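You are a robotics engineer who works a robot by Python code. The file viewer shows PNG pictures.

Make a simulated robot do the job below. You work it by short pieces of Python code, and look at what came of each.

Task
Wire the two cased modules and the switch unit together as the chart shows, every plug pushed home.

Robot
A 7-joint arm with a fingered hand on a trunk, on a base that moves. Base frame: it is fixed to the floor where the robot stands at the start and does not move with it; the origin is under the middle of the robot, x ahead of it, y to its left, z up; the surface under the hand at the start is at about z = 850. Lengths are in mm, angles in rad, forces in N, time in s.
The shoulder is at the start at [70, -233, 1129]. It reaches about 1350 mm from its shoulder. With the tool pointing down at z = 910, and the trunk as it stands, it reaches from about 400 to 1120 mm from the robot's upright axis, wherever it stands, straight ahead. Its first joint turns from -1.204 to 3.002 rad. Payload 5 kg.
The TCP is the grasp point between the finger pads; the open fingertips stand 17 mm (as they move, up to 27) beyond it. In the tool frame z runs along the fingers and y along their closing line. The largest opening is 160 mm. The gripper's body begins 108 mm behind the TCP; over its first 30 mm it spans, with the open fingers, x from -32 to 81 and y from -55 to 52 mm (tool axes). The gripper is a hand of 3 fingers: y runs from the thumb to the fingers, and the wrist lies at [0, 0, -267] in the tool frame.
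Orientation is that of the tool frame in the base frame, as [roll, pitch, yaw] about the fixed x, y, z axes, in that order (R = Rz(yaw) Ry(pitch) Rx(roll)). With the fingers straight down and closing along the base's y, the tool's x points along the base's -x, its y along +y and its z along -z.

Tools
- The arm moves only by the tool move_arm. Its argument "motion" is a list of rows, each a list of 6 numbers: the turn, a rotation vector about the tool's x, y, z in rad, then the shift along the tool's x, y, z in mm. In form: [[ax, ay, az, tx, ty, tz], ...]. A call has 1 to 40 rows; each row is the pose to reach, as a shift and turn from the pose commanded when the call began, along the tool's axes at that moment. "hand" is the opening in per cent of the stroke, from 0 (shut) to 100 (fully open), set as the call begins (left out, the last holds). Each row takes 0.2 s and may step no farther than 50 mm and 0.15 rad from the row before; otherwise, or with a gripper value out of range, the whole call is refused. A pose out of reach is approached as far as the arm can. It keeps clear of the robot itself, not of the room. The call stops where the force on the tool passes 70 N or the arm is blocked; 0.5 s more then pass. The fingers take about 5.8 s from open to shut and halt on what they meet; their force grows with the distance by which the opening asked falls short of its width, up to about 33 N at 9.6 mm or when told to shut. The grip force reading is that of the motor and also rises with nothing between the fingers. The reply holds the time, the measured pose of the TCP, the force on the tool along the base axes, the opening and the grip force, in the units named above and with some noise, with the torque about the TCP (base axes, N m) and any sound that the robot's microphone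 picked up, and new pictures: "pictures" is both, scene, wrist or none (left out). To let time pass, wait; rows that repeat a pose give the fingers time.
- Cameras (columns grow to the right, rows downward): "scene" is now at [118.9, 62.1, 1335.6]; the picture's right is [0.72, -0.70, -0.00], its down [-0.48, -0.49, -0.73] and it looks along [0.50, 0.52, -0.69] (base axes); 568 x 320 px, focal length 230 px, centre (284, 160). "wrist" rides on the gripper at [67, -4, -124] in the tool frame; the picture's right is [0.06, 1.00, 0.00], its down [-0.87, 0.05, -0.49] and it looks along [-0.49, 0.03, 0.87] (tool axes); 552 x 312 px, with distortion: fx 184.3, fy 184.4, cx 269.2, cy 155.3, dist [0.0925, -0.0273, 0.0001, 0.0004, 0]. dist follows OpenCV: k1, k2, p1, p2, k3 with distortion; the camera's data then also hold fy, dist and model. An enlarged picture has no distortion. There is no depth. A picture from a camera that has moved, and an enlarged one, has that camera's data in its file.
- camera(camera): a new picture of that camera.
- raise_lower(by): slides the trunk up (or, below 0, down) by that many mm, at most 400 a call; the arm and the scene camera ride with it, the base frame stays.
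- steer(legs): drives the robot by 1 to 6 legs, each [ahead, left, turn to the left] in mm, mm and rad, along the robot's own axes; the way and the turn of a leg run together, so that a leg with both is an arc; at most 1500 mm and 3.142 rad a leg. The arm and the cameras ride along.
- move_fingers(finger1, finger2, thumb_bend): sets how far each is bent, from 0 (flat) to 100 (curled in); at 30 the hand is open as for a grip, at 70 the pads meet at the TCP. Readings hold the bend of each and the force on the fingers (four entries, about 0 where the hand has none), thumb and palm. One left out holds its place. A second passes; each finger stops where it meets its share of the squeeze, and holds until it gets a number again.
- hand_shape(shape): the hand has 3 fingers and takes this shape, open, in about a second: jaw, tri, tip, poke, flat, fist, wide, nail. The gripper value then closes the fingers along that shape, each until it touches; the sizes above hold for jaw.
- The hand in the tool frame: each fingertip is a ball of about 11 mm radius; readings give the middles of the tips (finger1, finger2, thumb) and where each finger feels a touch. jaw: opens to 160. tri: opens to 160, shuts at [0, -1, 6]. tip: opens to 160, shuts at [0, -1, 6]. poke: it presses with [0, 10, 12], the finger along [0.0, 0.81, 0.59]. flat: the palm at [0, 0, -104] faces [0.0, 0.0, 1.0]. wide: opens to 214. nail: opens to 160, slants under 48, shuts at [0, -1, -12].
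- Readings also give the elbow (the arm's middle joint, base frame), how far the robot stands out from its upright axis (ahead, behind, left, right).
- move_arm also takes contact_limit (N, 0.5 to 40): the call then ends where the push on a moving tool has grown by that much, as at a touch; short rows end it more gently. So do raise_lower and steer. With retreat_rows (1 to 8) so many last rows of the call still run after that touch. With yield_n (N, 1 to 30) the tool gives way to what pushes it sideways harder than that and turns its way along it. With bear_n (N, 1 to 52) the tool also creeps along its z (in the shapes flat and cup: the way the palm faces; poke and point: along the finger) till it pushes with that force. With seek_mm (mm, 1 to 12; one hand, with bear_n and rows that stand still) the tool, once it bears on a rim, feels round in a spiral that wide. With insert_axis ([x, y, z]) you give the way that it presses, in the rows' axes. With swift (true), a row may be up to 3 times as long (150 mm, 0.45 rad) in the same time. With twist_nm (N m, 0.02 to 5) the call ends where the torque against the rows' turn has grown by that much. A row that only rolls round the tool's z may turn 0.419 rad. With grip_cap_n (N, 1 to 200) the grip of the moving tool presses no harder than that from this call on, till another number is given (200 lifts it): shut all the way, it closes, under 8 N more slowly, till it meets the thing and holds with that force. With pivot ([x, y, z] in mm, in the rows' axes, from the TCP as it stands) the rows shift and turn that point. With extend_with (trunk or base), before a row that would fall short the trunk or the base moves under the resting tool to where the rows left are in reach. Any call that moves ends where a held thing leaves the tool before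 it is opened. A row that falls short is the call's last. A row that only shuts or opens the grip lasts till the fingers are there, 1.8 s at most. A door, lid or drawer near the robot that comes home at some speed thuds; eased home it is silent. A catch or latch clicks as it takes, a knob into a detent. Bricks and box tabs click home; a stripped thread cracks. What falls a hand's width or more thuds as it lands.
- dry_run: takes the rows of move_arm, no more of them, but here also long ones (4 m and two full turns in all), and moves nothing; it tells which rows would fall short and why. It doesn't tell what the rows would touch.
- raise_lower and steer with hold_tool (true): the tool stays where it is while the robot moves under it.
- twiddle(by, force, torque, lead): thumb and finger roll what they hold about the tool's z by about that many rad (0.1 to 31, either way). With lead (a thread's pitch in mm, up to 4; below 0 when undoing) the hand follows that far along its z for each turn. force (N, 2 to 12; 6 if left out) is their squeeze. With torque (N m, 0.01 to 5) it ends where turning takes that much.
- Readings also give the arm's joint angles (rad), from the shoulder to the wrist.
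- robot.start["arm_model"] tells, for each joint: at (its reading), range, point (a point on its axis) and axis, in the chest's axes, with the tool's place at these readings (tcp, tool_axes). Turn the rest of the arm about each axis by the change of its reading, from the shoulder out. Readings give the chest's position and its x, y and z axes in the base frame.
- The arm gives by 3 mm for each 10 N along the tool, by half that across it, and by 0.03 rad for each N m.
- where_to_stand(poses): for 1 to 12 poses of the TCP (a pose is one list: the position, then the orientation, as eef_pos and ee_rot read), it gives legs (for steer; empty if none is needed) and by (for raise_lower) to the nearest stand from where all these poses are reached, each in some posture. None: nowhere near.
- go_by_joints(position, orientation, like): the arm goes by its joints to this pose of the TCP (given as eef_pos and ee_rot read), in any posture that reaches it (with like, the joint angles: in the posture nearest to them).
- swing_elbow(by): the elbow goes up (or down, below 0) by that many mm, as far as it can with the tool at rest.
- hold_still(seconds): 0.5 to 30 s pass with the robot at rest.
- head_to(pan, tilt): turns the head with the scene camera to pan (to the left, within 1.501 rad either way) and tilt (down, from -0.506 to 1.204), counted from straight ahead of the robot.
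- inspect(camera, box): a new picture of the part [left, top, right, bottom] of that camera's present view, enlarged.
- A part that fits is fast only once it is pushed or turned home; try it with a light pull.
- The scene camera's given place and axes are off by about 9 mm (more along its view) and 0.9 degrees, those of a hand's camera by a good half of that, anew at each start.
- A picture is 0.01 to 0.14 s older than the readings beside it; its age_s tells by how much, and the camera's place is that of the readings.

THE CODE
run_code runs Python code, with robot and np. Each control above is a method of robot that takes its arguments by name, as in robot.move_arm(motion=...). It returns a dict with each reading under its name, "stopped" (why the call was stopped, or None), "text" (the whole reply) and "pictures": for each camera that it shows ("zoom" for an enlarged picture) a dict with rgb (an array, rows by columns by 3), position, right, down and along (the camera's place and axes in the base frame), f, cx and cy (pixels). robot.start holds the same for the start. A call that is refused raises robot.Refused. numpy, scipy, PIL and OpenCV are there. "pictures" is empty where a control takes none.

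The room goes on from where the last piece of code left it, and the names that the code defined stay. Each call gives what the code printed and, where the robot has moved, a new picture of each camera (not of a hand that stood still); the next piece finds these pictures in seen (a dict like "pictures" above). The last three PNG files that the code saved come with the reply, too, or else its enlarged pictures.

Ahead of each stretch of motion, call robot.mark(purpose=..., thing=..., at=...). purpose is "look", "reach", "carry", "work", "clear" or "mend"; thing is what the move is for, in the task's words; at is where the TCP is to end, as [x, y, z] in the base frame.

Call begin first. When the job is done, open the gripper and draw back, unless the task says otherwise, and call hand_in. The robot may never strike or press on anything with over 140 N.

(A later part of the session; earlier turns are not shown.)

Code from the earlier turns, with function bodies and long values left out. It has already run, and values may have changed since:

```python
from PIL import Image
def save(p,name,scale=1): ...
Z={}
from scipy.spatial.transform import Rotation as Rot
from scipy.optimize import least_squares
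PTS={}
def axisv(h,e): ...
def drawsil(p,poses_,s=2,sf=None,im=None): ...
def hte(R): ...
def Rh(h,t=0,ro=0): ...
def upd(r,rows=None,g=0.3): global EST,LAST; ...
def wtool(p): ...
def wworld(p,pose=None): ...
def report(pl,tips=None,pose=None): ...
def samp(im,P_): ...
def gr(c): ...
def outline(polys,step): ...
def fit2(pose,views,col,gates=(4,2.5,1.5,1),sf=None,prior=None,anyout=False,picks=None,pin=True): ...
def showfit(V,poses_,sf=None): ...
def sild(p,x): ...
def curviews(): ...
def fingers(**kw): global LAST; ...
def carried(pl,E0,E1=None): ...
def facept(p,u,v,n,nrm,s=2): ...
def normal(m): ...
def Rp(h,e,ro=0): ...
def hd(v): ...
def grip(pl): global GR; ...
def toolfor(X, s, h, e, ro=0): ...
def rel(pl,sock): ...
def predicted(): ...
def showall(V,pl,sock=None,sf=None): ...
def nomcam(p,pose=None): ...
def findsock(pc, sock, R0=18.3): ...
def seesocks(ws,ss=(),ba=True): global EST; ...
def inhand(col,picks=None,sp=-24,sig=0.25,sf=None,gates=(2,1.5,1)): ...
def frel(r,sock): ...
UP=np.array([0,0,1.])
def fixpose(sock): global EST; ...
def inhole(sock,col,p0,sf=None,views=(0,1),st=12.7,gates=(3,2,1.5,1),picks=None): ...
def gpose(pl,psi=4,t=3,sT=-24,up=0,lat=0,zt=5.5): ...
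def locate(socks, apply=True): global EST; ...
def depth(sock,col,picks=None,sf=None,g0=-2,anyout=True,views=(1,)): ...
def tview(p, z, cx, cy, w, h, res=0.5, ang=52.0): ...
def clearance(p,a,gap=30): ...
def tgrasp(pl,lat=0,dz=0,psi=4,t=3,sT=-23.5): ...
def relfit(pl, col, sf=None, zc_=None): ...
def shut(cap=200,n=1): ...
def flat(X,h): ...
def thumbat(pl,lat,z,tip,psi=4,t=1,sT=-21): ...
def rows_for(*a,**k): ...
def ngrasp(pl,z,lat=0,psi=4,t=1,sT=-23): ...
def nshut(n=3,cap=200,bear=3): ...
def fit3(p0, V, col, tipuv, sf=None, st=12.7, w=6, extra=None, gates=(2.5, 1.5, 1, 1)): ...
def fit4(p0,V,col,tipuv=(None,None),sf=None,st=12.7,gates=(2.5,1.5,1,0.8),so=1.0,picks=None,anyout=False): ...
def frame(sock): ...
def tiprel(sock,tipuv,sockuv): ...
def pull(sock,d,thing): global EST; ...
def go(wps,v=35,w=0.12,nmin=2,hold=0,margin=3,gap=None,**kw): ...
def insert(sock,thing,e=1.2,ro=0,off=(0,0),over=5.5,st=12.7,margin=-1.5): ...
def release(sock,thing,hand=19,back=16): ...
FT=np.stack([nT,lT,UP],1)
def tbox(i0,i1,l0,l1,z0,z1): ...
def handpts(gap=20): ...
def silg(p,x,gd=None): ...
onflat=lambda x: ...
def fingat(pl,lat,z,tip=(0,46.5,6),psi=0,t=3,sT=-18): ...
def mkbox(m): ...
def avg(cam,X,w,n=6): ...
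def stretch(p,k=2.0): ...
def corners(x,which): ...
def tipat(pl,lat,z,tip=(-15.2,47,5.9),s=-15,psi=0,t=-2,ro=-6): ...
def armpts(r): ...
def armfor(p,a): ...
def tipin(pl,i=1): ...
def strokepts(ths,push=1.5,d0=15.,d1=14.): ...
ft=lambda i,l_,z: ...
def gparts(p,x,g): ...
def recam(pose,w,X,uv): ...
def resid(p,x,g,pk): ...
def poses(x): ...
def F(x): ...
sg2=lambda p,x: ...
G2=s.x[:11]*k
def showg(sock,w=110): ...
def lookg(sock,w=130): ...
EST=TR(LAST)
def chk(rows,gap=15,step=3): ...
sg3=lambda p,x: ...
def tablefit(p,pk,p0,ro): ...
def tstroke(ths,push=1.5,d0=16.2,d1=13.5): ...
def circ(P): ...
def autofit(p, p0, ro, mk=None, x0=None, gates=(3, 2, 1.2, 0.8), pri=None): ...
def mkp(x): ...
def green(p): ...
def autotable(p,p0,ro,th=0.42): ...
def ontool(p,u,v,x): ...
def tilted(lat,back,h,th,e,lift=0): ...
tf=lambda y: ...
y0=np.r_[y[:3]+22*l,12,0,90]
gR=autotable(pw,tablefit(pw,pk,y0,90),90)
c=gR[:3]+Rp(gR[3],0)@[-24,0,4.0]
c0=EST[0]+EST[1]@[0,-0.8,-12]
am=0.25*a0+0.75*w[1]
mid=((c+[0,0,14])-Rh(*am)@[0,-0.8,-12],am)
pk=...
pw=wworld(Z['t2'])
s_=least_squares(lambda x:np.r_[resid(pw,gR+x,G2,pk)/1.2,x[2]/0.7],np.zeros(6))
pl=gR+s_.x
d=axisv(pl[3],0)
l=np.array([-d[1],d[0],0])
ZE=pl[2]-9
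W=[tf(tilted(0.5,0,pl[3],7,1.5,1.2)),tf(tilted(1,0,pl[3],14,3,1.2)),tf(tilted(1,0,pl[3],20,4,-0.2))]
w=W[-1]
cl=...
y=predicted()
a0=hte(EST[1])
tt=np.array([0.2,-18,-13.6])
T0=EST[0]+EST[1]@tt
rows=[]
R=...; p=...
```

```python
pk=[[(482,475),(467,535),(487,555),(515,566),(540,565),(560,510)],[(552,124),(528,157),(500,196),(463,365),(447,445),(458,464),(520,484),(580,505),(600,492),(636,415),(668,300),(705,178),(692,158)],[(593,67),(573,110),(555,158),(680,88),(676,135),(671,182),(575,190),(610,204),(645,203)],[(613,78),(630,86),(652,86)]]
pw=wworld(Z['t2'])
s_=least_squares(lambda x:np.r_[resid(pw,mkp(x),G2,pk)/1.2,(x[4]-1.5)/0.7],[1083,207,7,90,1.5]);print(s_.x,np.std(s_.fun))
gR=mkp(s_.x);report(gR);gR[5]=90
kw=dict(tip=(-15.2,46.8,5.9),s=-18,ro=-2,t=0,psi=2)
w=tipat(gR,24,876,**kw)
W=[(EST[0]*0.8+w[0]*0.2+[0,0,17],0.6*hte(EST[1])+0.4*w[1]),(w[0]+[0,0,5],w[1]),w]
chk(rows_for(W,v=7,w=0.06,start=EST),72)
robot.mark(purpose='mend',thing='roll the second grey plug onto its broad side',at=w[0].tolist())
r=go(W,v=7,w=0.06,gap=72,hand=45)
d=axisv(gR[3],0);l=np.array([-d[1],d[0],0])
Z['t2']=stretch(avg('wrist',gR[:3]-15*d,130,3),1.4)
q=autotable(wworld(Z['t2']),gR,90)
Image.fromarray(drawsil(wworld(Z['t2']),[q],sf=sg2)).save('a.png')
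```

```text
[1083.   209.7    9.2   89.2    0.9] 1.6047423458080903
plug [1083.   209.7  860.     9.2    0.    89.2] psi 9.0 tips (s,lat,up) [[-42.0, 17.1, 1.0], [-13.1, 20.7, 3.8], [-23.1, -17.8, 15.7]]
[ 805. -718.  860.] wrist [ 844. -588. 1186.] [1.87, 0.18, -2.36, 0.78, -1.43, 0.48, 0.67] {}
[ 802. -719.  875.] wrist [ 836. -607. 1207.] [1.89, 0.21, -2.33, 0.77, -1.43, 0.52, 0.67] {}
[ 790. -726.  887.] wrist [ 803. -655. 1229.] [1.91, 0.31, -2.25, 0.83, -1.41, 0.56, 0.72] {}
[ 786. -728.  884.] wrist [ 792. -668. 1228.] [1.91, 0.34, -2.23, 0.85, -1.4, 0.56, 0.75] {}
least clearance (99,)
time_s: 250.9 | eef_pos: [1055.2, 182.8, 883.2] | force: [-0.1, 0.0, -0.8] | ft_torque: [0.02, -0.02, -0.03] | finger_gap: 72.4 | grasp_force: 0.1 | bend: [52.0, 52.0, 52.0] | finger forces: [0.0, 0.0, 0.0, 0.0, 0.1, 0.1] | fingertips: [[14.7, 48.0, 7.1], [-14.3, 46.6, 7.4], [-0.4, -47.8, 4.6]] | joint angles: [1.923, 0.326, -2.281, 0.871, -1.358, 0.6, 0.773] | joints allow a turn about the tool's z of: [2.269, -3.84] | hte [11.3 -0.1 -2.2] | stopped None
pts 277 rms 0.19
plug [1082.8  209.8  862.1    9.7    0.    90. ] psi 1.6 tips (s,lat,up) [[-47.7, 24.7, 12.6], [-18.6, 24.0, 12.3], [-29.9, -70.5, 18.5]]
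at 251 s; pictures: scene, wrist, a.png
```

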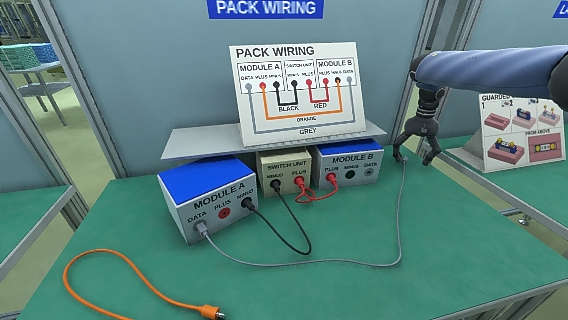

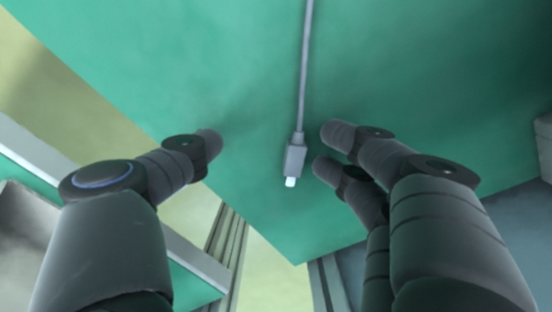

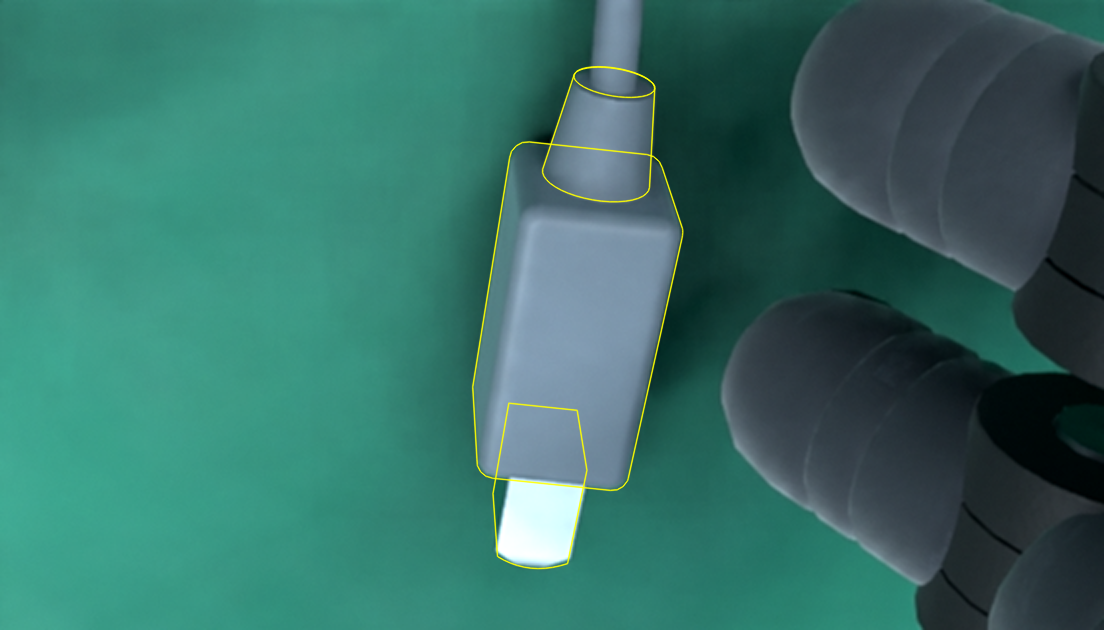

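```python
c=wworld(Z['t2'])['position'];gR=q.copy();gR[:3]=c+(q[:3]-c)*(860.3-c[2])/(q[2]-c[2])
kw=dict(tip=(-14.9,46.7,6.4),s=-18,ro=-2,t=0,psi=1)
sk=dict(push=7.5,d0=14.5,d1=13.8)
pts=[(22,868),(18,865.6)]+[(a,b+1.1) for a,b in strokepts([0,10,20,30],**sk)];print(np.round(pts,1))
W=[tipat(gR,a,b,**kw) for a,b in pts]
r=go(W,v=4,gap=72,contact_limit=5)
tipin(gR,1)
X=np.array(gR[:3])-15*d-14*l
Z['t2']=stretch(avg('wrist',X,130,3),1.4);save(Z['t2'],'b.png',2)
Z['t1']=stretch(avg('scene',X,60,3),1.6);save(Z['t1'],'a.png',2)
```

```text
[[ 22.  868. ]
 [ 18.  865.6]
 [ 11.3 865.6]
 [  8.4 869.5]
 [  5.  873. ]
 [  1.  875.8]]
least clearance (99,)
time_s: 253.6 | eef_pos: [1060.6, 160.1, 885.0] | force: [-0.9, 0.2, -0.3] | ft_torque: [0.02, 0.0, -0.02] | finger_gap: 72.4 | grasp_force: 0.0 | bend: [52.0, 52.0, 52.0] | finger forces: [0.0, 0.0, 0.1, 0.1, 0.0, 0.0] | fingertips: [[14.7, 48.0, 7.1], [-14.3, 46.6, 7.4], [-0.4, -47.8, 4.6]] | joint angles: [1.93, 0.36, -2.279, 0.888, -1.363, 0.59, 0.763] | joints allow a turn about the tool's z of: [2.269, -3.84] | hte [10.8 -0.1 -2. ] | stopped None
tip [-18.1   1.   15.7] est [-18.4   0.9  14.9] touch None
at 254 s; pictures: scene, wrist, b.png, a.png
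```

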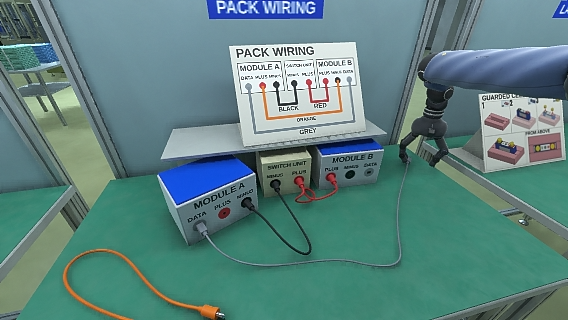

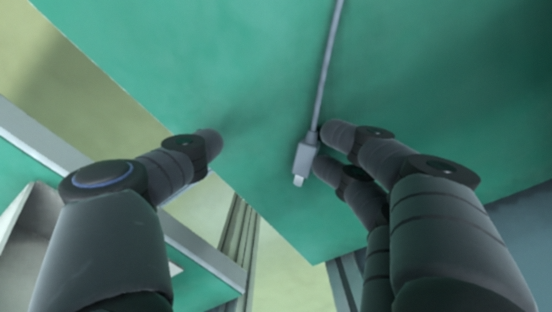

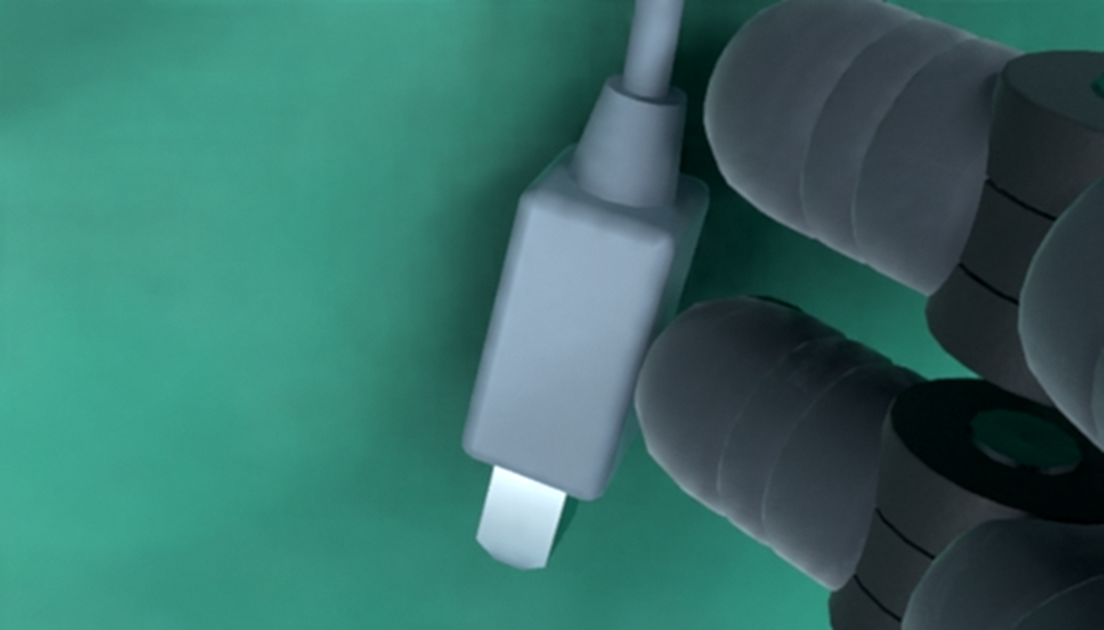

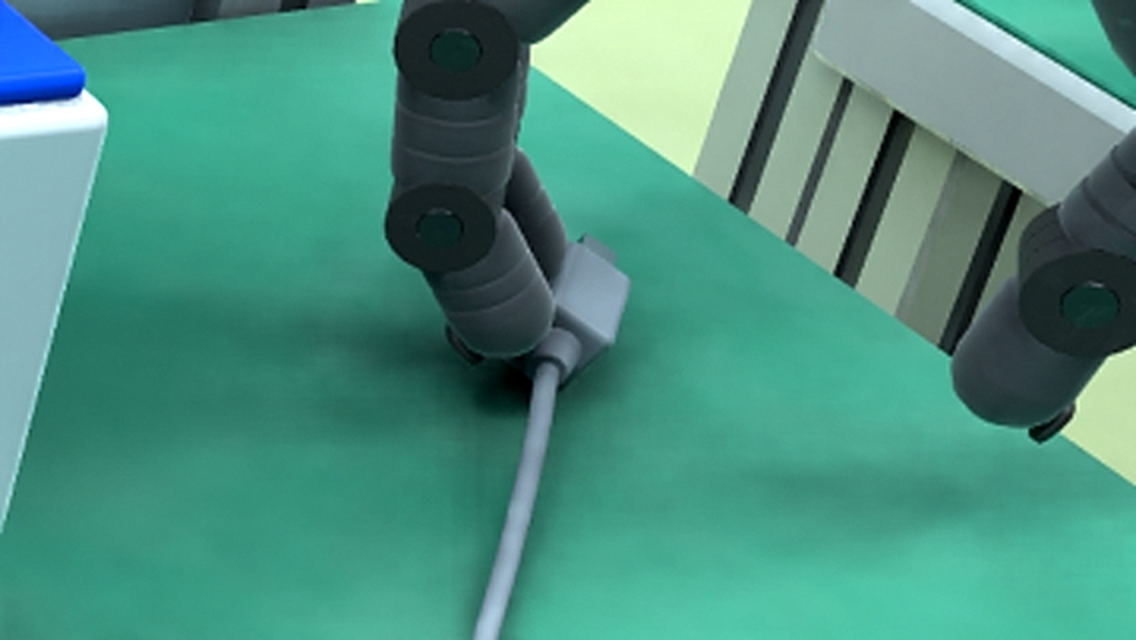

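```python
pts=[(a,b+0.2) for a,b in strokepts([40,50,60,70],**sk)];print(np.round(pts,1))
W=[tipat(gR,a,b,**kw) for a,b in pts]
r=go(W,v=4,gap=72,contact_limit=5)
tipin(gR,1)
X=np.array(gR[:3])-15*d-26*l
Z['t2']=stretch(avg('wrist',X,130,3),1.4);save(Z['t2'],'b.png',2)
Z['t1']=stretch(avg('scene',X,60,3),1.6);save(Z['t1'],'a.png',2)
```

```text
[[ -3.5 877.3]
 [ -8.4 878.8]
 [-13.5 879.6]
 [-18.6 879.5]]
least clearance (99,)
time_s: 255.7 | eef_pos: [1063.4, 140.8, 887.4] | force: [-0.3, -0.3, -0.6] | ft_torque: [0.01, 0.0, 0.02] | finger_gap: 72.4 | grasp_force: 0.1 | bend: [52.0, 52.0, 52.0] | finger forces: [0.1, 0.0, 0.0, 0.0, 0.0, 0.0] | fingertips: [[14.7, 48.0, 7.1], [-14.3, 46.6, 7.4], [-0.4, -47.8, 4.6]] | joint angles: [1.941, 0.387, -2.278, 0.909, -1.367, 0.579, 0.752] | joints allow a turn about the tool's z of: [2.269, -3.84] | hte [10.8 -0.1 -2. ] | stopped None
tip [-18.6 -18.5  18.1] est [-18.6 -18.7  18.2] touch None
at 256 s; pictures: scene, wrist, b.png, a.png
```

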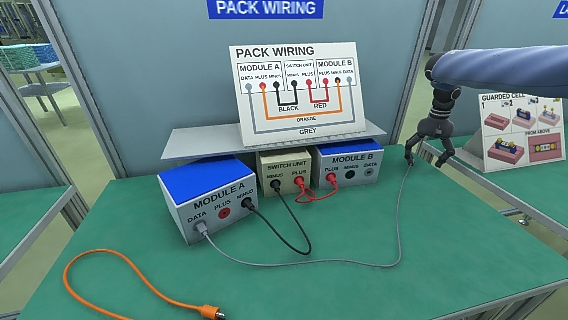

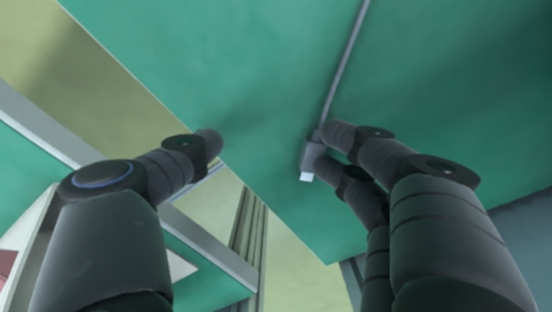

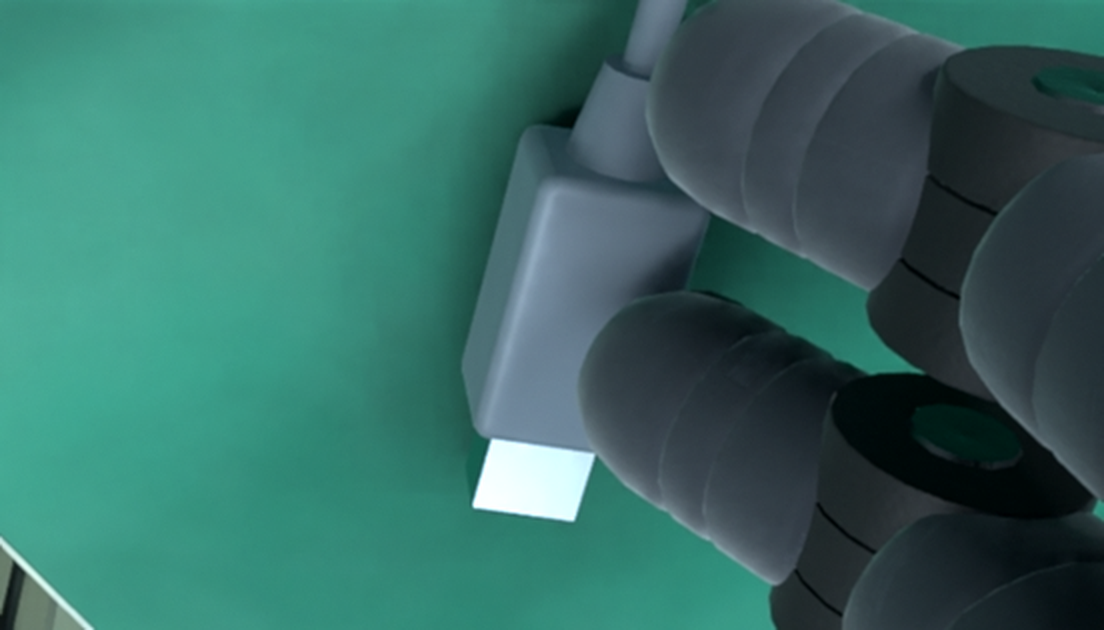

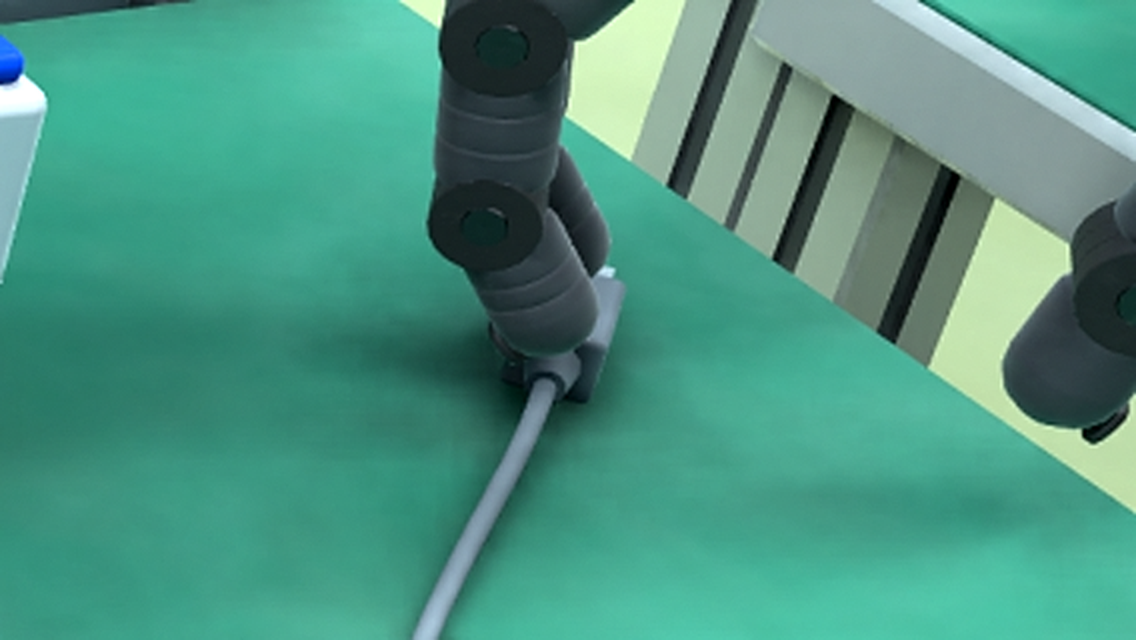

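```python
pk=[[(473,506),(520,513),(574,521),(594,457),(578,512)],[(523,135),(492,255),(462,365),(468,400),(476,428),(495,438),(580,450),(709,218),(700,255),(690,285),(540,124),(568,127)],[(604,64),(585,108),(567,150),(590,170),(625,181),(655,180)],[(615,71),(630,77),(645,80)]]
g0=np.r_[gR[:3]-25*l,6,0,0];gR=tablefit(wworld(Z['t2']),pk,g0,0);report(gR)
w=ngrasp(gR,880,t=5,lat=0.5,sT=-23.5);w1=ngrasp(gR,851.5,t=5,lat=0.5,sT=-23.5)
mid=((EST[0]*0.6+w[0]*0.4)*[1,1,0]+[0,0,892],(hte(EST[1])*0.6+w[1]*0.4))
robot.mark(purpose='reach',thing='second grey plug',at=w1[0].tolist())
r=go([mid,w],v=8,gap=48,hand=19)
d=axisv(gR[3],0);l=np.array([-d[1],d[0],0])
Z['t2']=stretch(avg('wrist',gR[:3]-15*d,130,3),1.4)
q=autotable(wworld(Z['t2']),gR,0)
Image.fromarray(drawsil(wworld(Z['t2']),[q],sf=sg2)).save('a.png')
```

```text
[1087.7  184.6    6.6   -0.2] 0.8279433614785646
plug [1087.7  184.6  857.8    6.6    0.     0. ] psi 4.1 tips (s,lat,up) [[-47.4, 5.6, 20.9], [-18.3, 6.3, 20.7], [-25.5, -88.7, 26.8]]
least clearance (99,)
time_s: 258.1 | eef_pos: [1062.5, 182.0, 878.5] | force: [-1.4, -0.2, -0.4] | ft_torque: [-0.01, 0.0, 0.01] | finger_gap: 29.9 | grasp_force: 0.1 | bend: [68.0, 68.0, 53.0] | finger forces: [0.0, 0.0, 0.0, 0.1, 0.0, 0.1] | fingertips: [[15.0, 25.4, -12.8], [-14.7, 25.1, -12.0], [0.3, -27.6, -13.3]] | joint angles: [1.941, 0.4, -2.231, 0.993, -1.267, 0.487, 0.883] | joints allow a turn about the tool's z of: [2.269, -4.014] | hte [10.2  4.7 -0.1] | stopped None
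pts 298 rms 0.17
plug [1086.2  183.6  860.7    6.8    0.     0. ] psi 3.8 tips (s,lat,up) [[-40.2, 26.0, 30.2], [-10.6, 27.7, 31.9], [-22.2, -25.9, 32.2]]
at 258 s; pictures: scene, wrist, a.png
```

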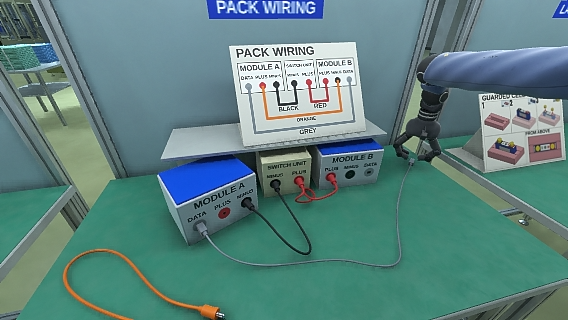

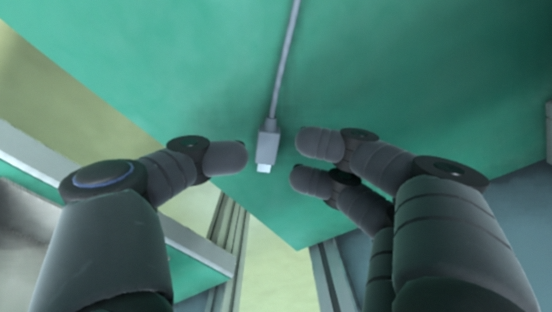

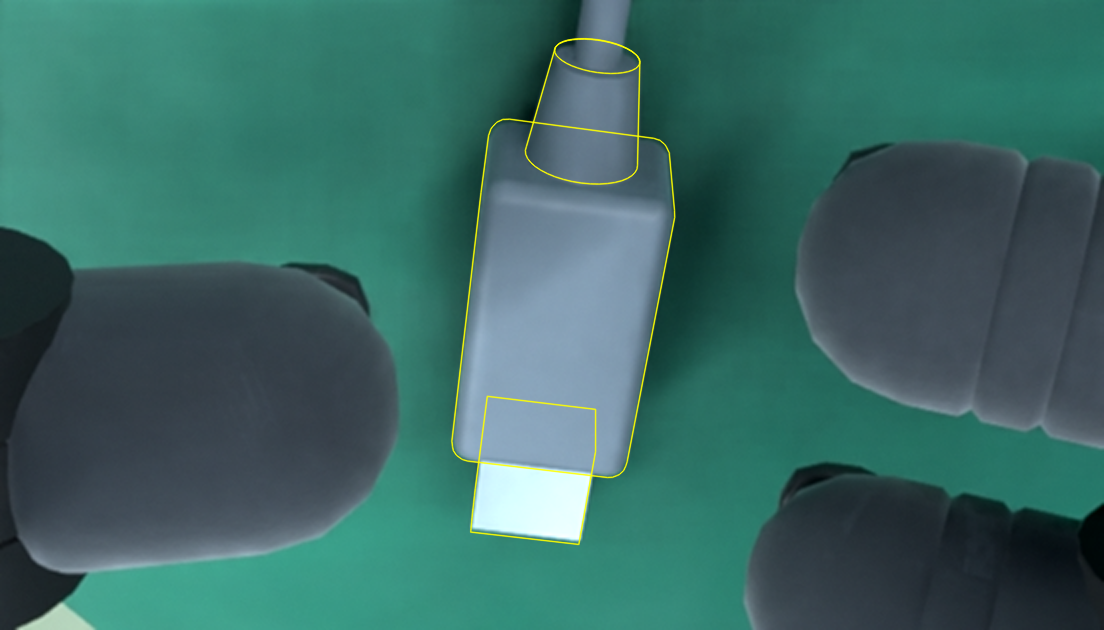

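```python
c=wworld(Z['t2'])['position'];gR=q.copy();gR[:3]=c+(q[:3]-c)*(858.8-c[2])/(q[2]-c[2])
w=ngrasp(gR,851,t=5,lat=0.5,sT=-24)
r=go([w],v=6,contact_limit=5)
r=nshut(n=1,bear=4)
X=EST[0]+EST[1]@[-6,0,-10]
Z['t2']=stretch(avg('wrist',X,135,4),1.6);save(Z['t2'],'b.png',2)
Z['t1']=stretch(avg('scene',X,60,4),2.0);save(Z['t1'],'a.png',2)
```

```text
least clearance (99,)
time_s: 260.2 | eef_pos: [1065.8, 181.8, 850.3] | force: [0.6, -0.2, -0.3] | ft_torque: [-0.02, -0.01, 0.02] | finger_gap: 29.9 | grasp_force: 0.1 | bend: [68.0, 68.0, 53.0] | finger forces: [0.1, 0.1, 0.1, 0.1, 0.0, 0.0] | fingertips: [[15.0, 25.4, -12.8], [-14.7, 25.1, -12.0], [0.3, -27.6, -13.3]] | joint angles: [1.913, 0.41, -2.22, 1.009, -1.243, 0.45, 0.895] | joints allow a turn about the tool's z of: [2.269, -4.014] | hte [10.7  5.  -0.5] | stopped None
time_s: 262.2 | eef_pos: [1063.9, 181.1, 848.4] | force: [-0.5, 0.0, 4.3] | ft_torque: [0.03, 0.01, -0.02] | finger_gap: 10.6 | grasp_force: 33.1 | bend: [74.0, 73.0, 58.0] | finger forces: [13.4, 15.0, 0.0, 0.1, 28.9, 0.0] | fingertips: [[15.0, 12.9, -12.9], [-15.3, 16.3, -11.8], [-0.1, -18.2, -14.4]] | touch: [[13.8, 6.3, -11.3], [-13.6, 8.1, -9.2], [-2.9, -8.8, -11.3]] | joint angles: [1.909, 0.412, -2.218, 1.007, -1.239, 0.449, 0.895] | joints allow a turn about the tool's z of: [2.269, -4.014] | hte [10.7  5.2 -0.4] | stopped None
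at 262 s; pictures: scene, wrist, b.png, a.png
```

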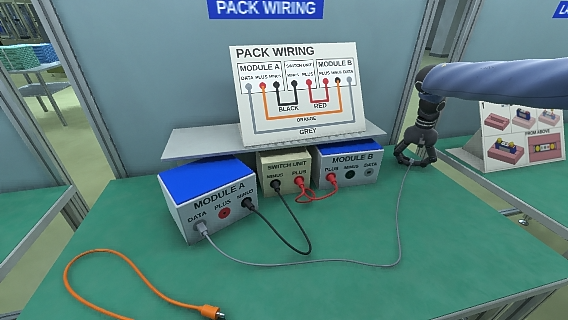

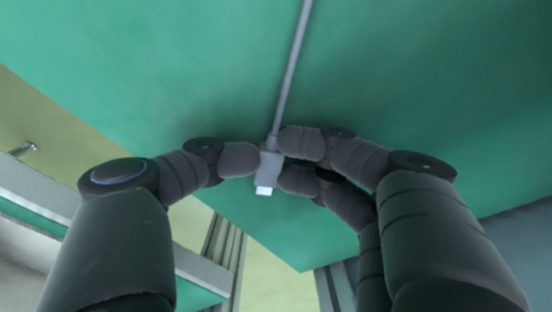

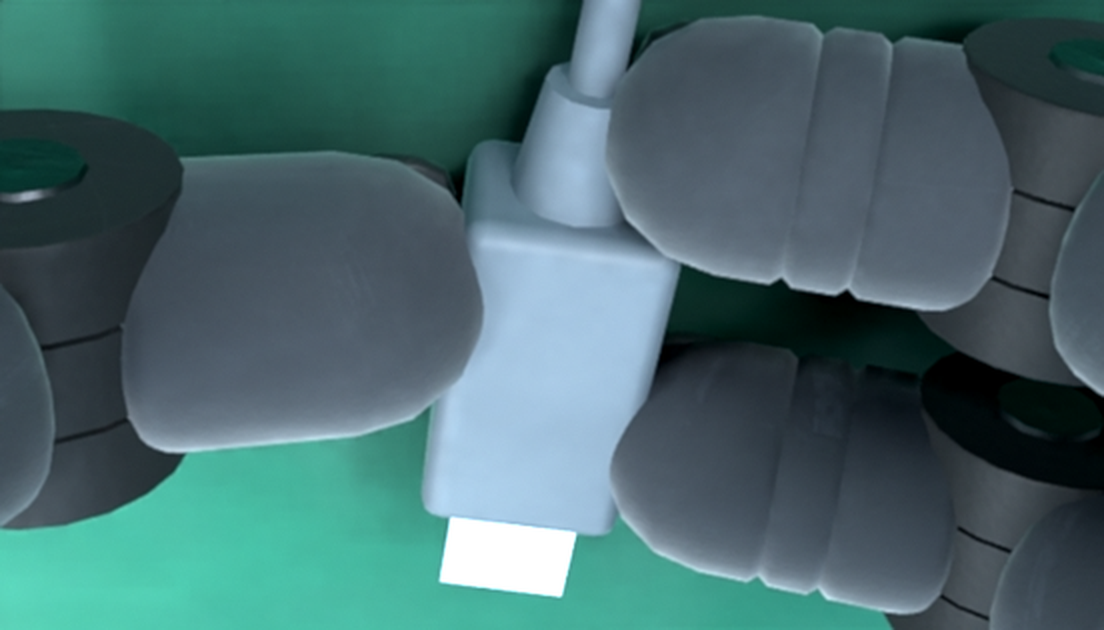

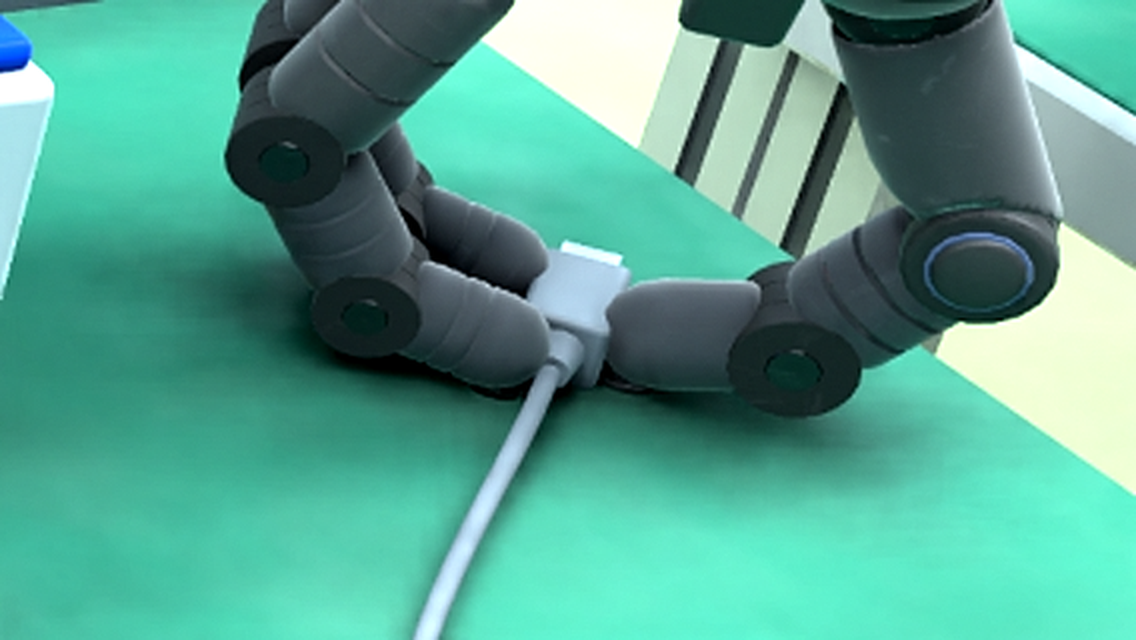

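```python
pk=[[(450,520),(440,580),(500,589),(561,597),(576,536),(565,590)],[(469,158),(464,200),(431,410),(422,495),(434,513),(500,523),(595,535),(615,520),(656,375),(668,320),(681,268),(490,141),(515,143)],[(550,74),(532,125),(513,180),(535,212),(570,225),(605,226)],[(565,96),(588,106),(608,107)]]
pw=wworld(Z['t2'])
s_=least_squares(lambda x:np.r_[resid(pw,gR+x,G2,pk)/1.2,(x[2]+1)/1.5],np.zeros(6));print(s_.x,np.std(s_.fun));pl=gR+s_.x;report(pl);grip(pl);print(GR[0])
nB=normal('B');end=toolfor(PTS['BD']-22*nB,13,hd(nB),1.0);c=EST[0]@FT;a=hte(EST[1]);print(c,end,end[0]@FT)
W=[(ft(c[0]-4,c[1]+2,872),a+[2,0,0]),(ft(735,-715,905),[42,6,0]),(ft(650,-650,920),[66,6,0]),(ft(622,-545,912),[60,6,0]),end]
chk(rows_for(W,v=26,start=EST))
robot.mark(purpose='carry',thing='grey plug to DATA of module B',at=end[0].tolist())
r=go(W,v=26)
locate(['BD','B-']);rel(predicted(),'BD');print(predicted())
pw=showg('BD',130)
Z['t1']=stretch(avg('scene',PTS['BD']-25*nB,60,4),2.0);save(Z['t1'],'c.png',2)
```

```text
[-0.6 -0.1 -2.  -1.  -0.2 -0.1] 0.9302002923098016
plug [1086.9  183.8  856.8    5.8   -0.2   -0.1] psi 4.9 tips (s,lat,up) [[-40.3, 11.3, 2.9], [-10.4, 17.2, 4.6], [-22.8, -18.5, 6.0]]
[-23.7  -1.7  -6.3]
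[ 790.1 -735.2  848.4] (array([783.9, 225. , 896.2]), array([55.2,  6.3, -0.3])) [ 654.8 -486.1  896.2]
[ 787. -733.  870.] wrist [ 756. -669. 1217.] [1.94, 0.42, -2.22, 1.02, -1.25, 0.46, 0.86] {}
[ 770. -728.  890.] wrist [ 732. -668. 1236.] [1.99, 0.46, -2.23, 1.11, -1.23, 0.47, 0.73] {}
[ 737. -716.  904.] wrist [ 688. -667. 1250.] [2.06, 0.53, -2.26, 1.26, -1.18, 0.47, 0.49] {}
[ 684. -682.  917.] wrist [ 630. -648. 1264.] [2.14, 0.62, -2.27, 1.47, -1.15, 0.46, 0.26] {}
[ 637. -628.  919.] wrist [ 581. -604. 1269.] [2.19, 0.68, -2.24, 1.67, -1.16, 0.41, 0.29] {}
[ 621. -561.  914.] wrist [ 563. -541. 1265.] [2.18, 0.68, -2.17, 1.8, -1.17, 0.35, 0.5] {}
[ 632. -517.  906.] wrist [ 573. -497. 1258.] [2.15, 0.63, -2.13, 1.83, -1.17, 0.32, 0.64] {'B': 57.8}
[ 655. -486.  896.] wrist [ 594. -466. 1248.] [2.11, 0.57, -2.1, 1.81, -1.16, 0.3, 0.73] {'B': 35.9, 'shelf': 57.8}
least clearance (35.9, 'B', 22, [-15.0, 18.0, -12.0])
time_s: 267.3 | eef_pos: [784.8, 224.6, 896.7] | force: [-0.1, -0.7, -1.0] | ft_torque: [0.01, 0.0, 0.02] | finger_gap: 9.9 | grasp_force: 33.2 | bend: [74.0, 73.0, 58.0] | finger forces: [12.6, 14.8, 0.0, 0.1, 27.6, 0.0] | fingertips: [[15.0, 12.9, -12.9], [-15.3, 16.3, -11.8], [-0.1, -18.2, -14.4]] | touch: [[14.3, 5.8, -10.6], [-12.7, 7.9, -9.6], [-1.8, -9.2, -11.2]] | joint angles: [2.098, 0.576, -2.086, 1.806, -1.182, 0.298, 0.723] | joints allow a turn about the tool's z of: [2.269, -3.84] | hte [55.2  6.1 -0.1] | stopped None
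   BD [-0.  -0.2] 18.1 91
   B- [ 0.1 -0.3] 18.04 51
tool minus reading [-0.5  0.4 -0.2 -0.1  0.   0.2] cost 0.3
tip centre (in,left,up) [-21.9  -0.3   0.1] collar [-34.6  -0.3  -0.1] yaw 0.1 elev 0.7
[798.7 242.9 905.3  50.4   0.7   0.2]
at 267 s; pictures: scene, wrist, a.png, b.png, c.png
```

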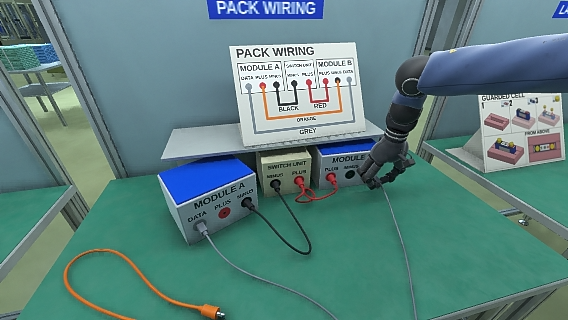

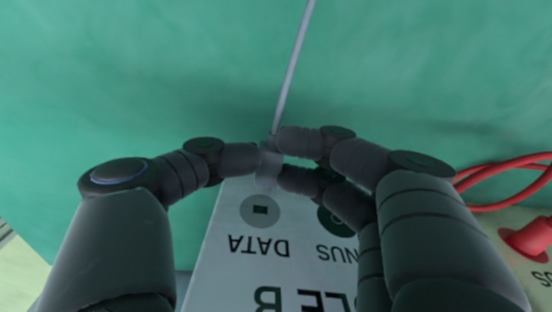

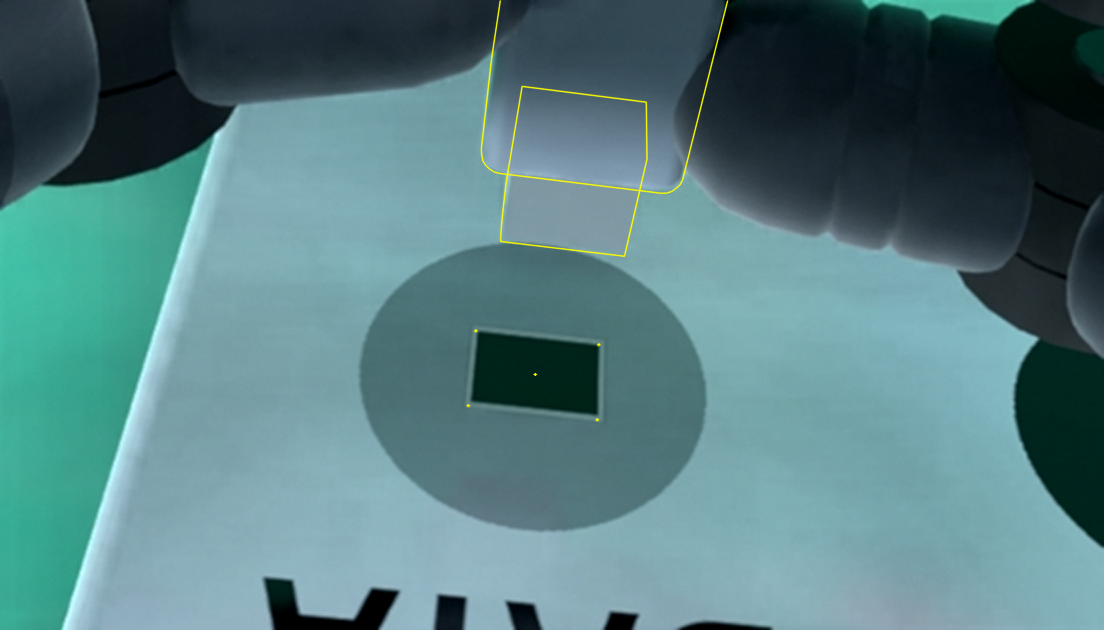

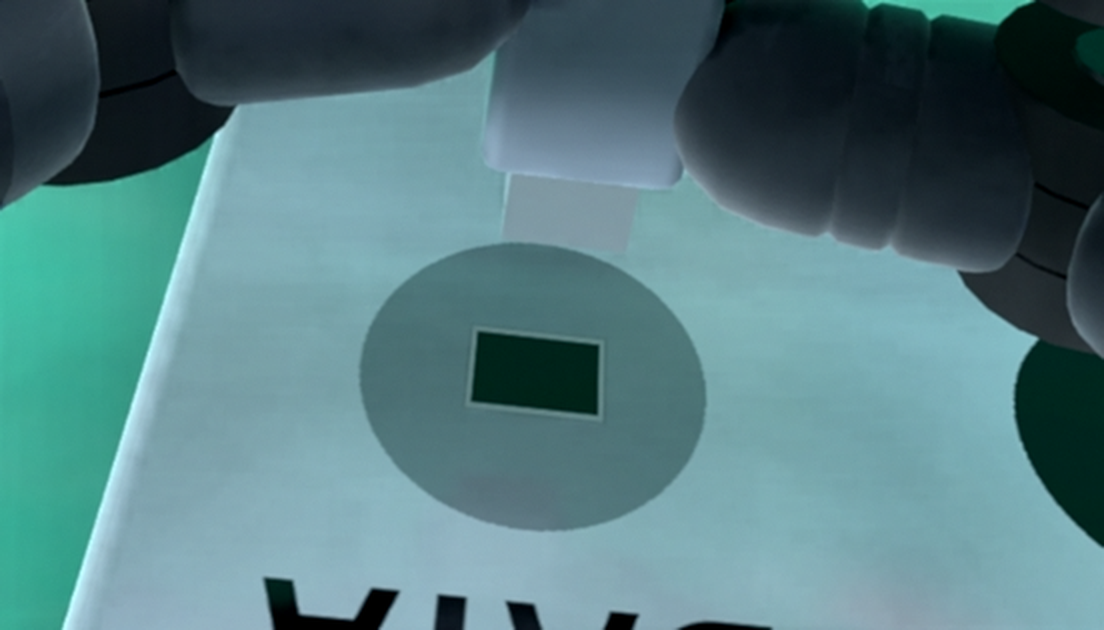

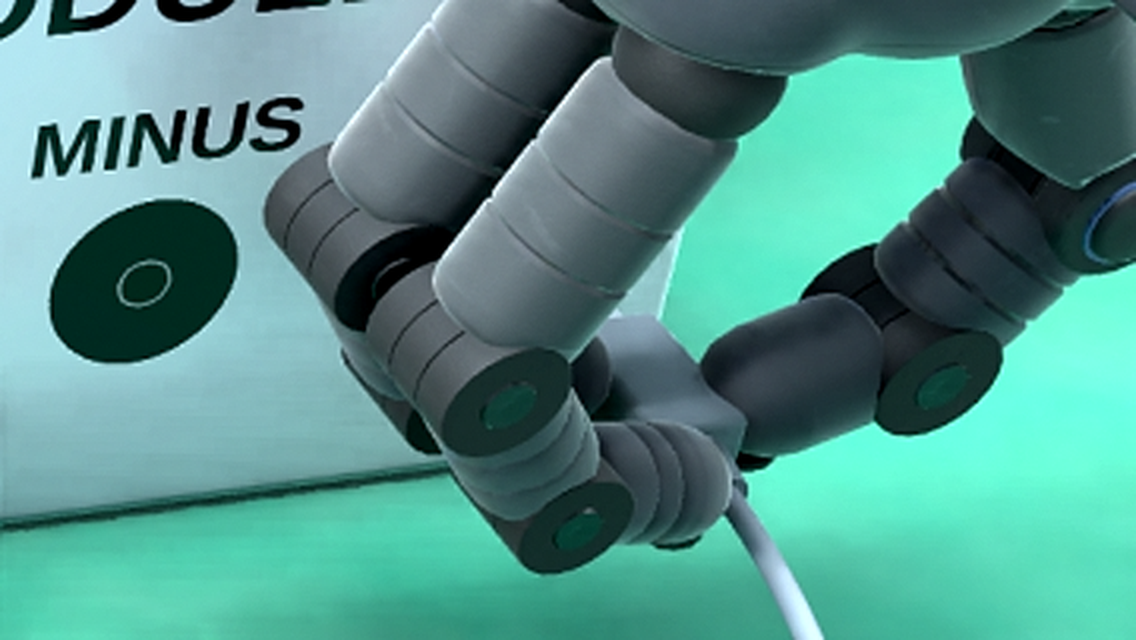

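```python
r=insert('BD','grey plug in DATA of module B',e=1.0,off=(0,0.2),over=5.0,st=13)
lookg('BD')
```

```text
at home {'B': (np.float64(0.9), [-15.0, 18.0, -12.0]), 'shelf': (np.float64(26.8), [-50.0, -10.0, -150.0]), 'chart': (np.float64(30.7), [-50.0, -10.0, -150.0])}
least clearance (8.9, 'B', 10, [-15.0, 18.0, -12.0])
time_s: 269.9 | eef_pos: [801.3, 244.7, 896.5] | force: [-0.4, -2.9, -1.0] | ft_torque: [0.04, 0.0, -0.06] | finger_gap: 9.7 | grasp_force: 32.9 | bend: [74.0, 73.0, 58.0] | finger forces: [12.6, 14.4, 0.0, 0.1, 28.6, 0.1] | fingertips: [[15.0, 12.9, -12.9], [-15.3, 16.3, -11.8], [-0.1, -18.2, -14.4]] | touch: [[14.5, 5.4, -11.1], [-13.0, 8.3, -10.2], [-3.1, -8.6, -10.8]] | joint angles: [2.08, 0.545, -2.079, 1.747, -1.18, 0.304, 0.702] | joints allow a turn about the tool's z of: [2.269, -3.84] | hte [55.3  6.5 -0.2] | stopped None
force (in,left,up) [-2.5 -1.5 -1. ] torque x1000 [ 25.6 -30.8 -60. ]
least clearance (-4.1, 'B', 6, [-15.0, 18.0, -12.0])
!! off by [-3.  -3.9 -0.1]
time_s: 271.7 | eef_pos: [806.4, 251.8, 896.6] | force: [-9.4, -11.5, 2.0] | ft_torque: [0.1, -0.06, -0.05] | finger_gap: 9.7 | grasp_force: 33.4 | bend: [74.0, 73.0, 58.0] | finger forces: [15.6, 14.8, 0.0, 0.0, 28.7, 0.1] | fingertips: [[15.0, 12.9, -12.9], [-15.3, 16.3, -11.8], [-0.1, -18.2, -14.4]] | touch: [[13.5, 5.5, -10.6], [-14.4, 7.8, -10.3], [-2.0, -7.9, -10.4]] | joint angles: [2.072, 0.529, -2.077, 1.716, -1.182, 0.309, 0.689] | joints allow a turn about the tool's z of: [2.269, -3.84] | heard: snap | hte [55.2  6.5 -0.2] | stopped None
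force (in,left,up) [-14.9  -0.1   2. ] torque x1000 [  17.7 -115.3  -50. ]
at 272 s; pictures: scene, wrist, b.png
```

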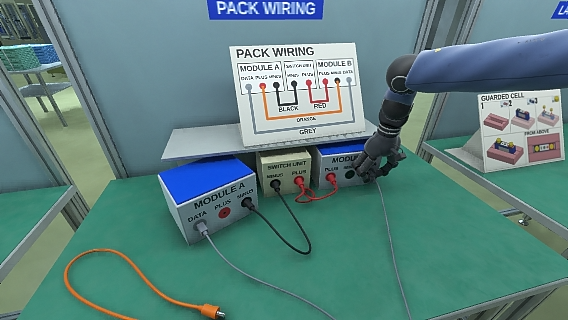

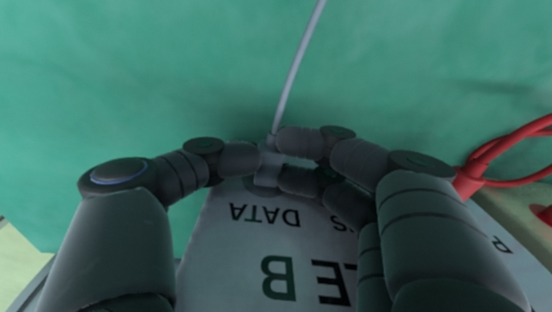

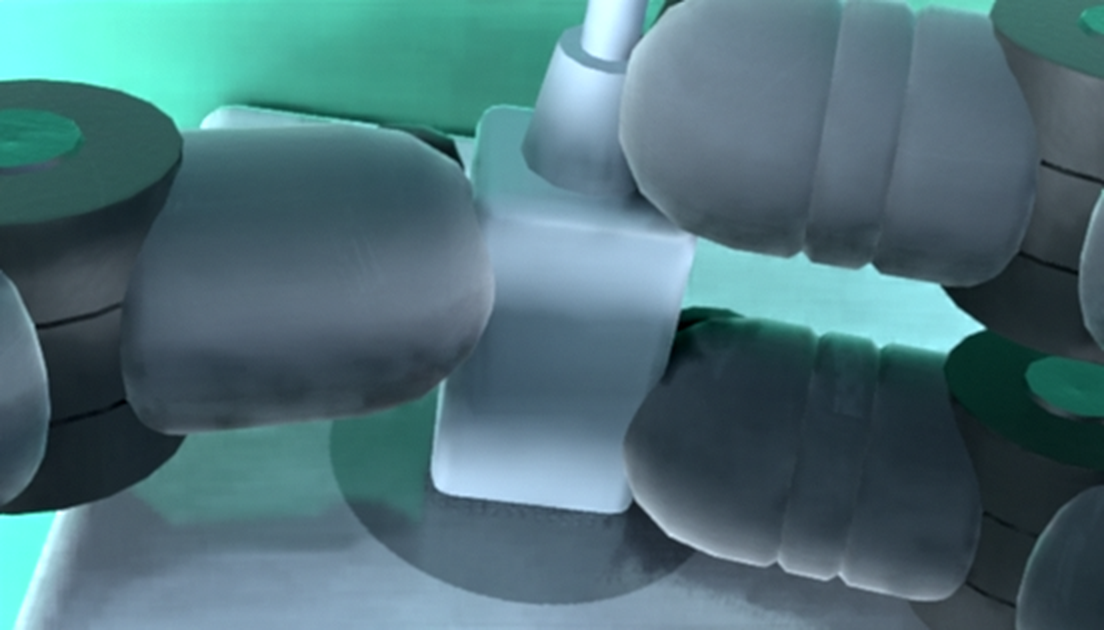

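```python
r=pull('BD',7.0,'grey plug in DATA of module B');lookg('BD')
```

```text
time_s: 272.9 | eef_pos: [805.9, 251.4, 896.7] | force: [4.7, 4.3, -0.3] | ft_torque: [-0.06, 0.05, -0.01] | finger_gap: 9.5 | grasp_force: 32.8 | bend: [74.0, 73.0, 58.0] | finger forces: [12.2, 14.3, 0.0, 0.1, 28.1, 0.0] | fingertips: [[15.0, 12.9, -12.9], [-15.3, 16.3, -11.8], [-0.1, -18.2, -14.4]] | touch: [[15.1, 5.7, -11.1], [-14.6, 7.6, -10.9], [-1.5, -8.3, -11.2]] | joint angles: [2.077, 0.531, -2.075, 1.726, -1.187, 0.304, 0.696] | joints allow a turn about the tool's z of: [2.269, -3.84] | hte [55.2  6.5 -0.5] | stopped None
force (in,left,up) [ 6.3 -0.9 -0.3] torque x1000 [  0.1  78.1 -10. ]
at 273 s; pictures: scene, wrist, b.png
```

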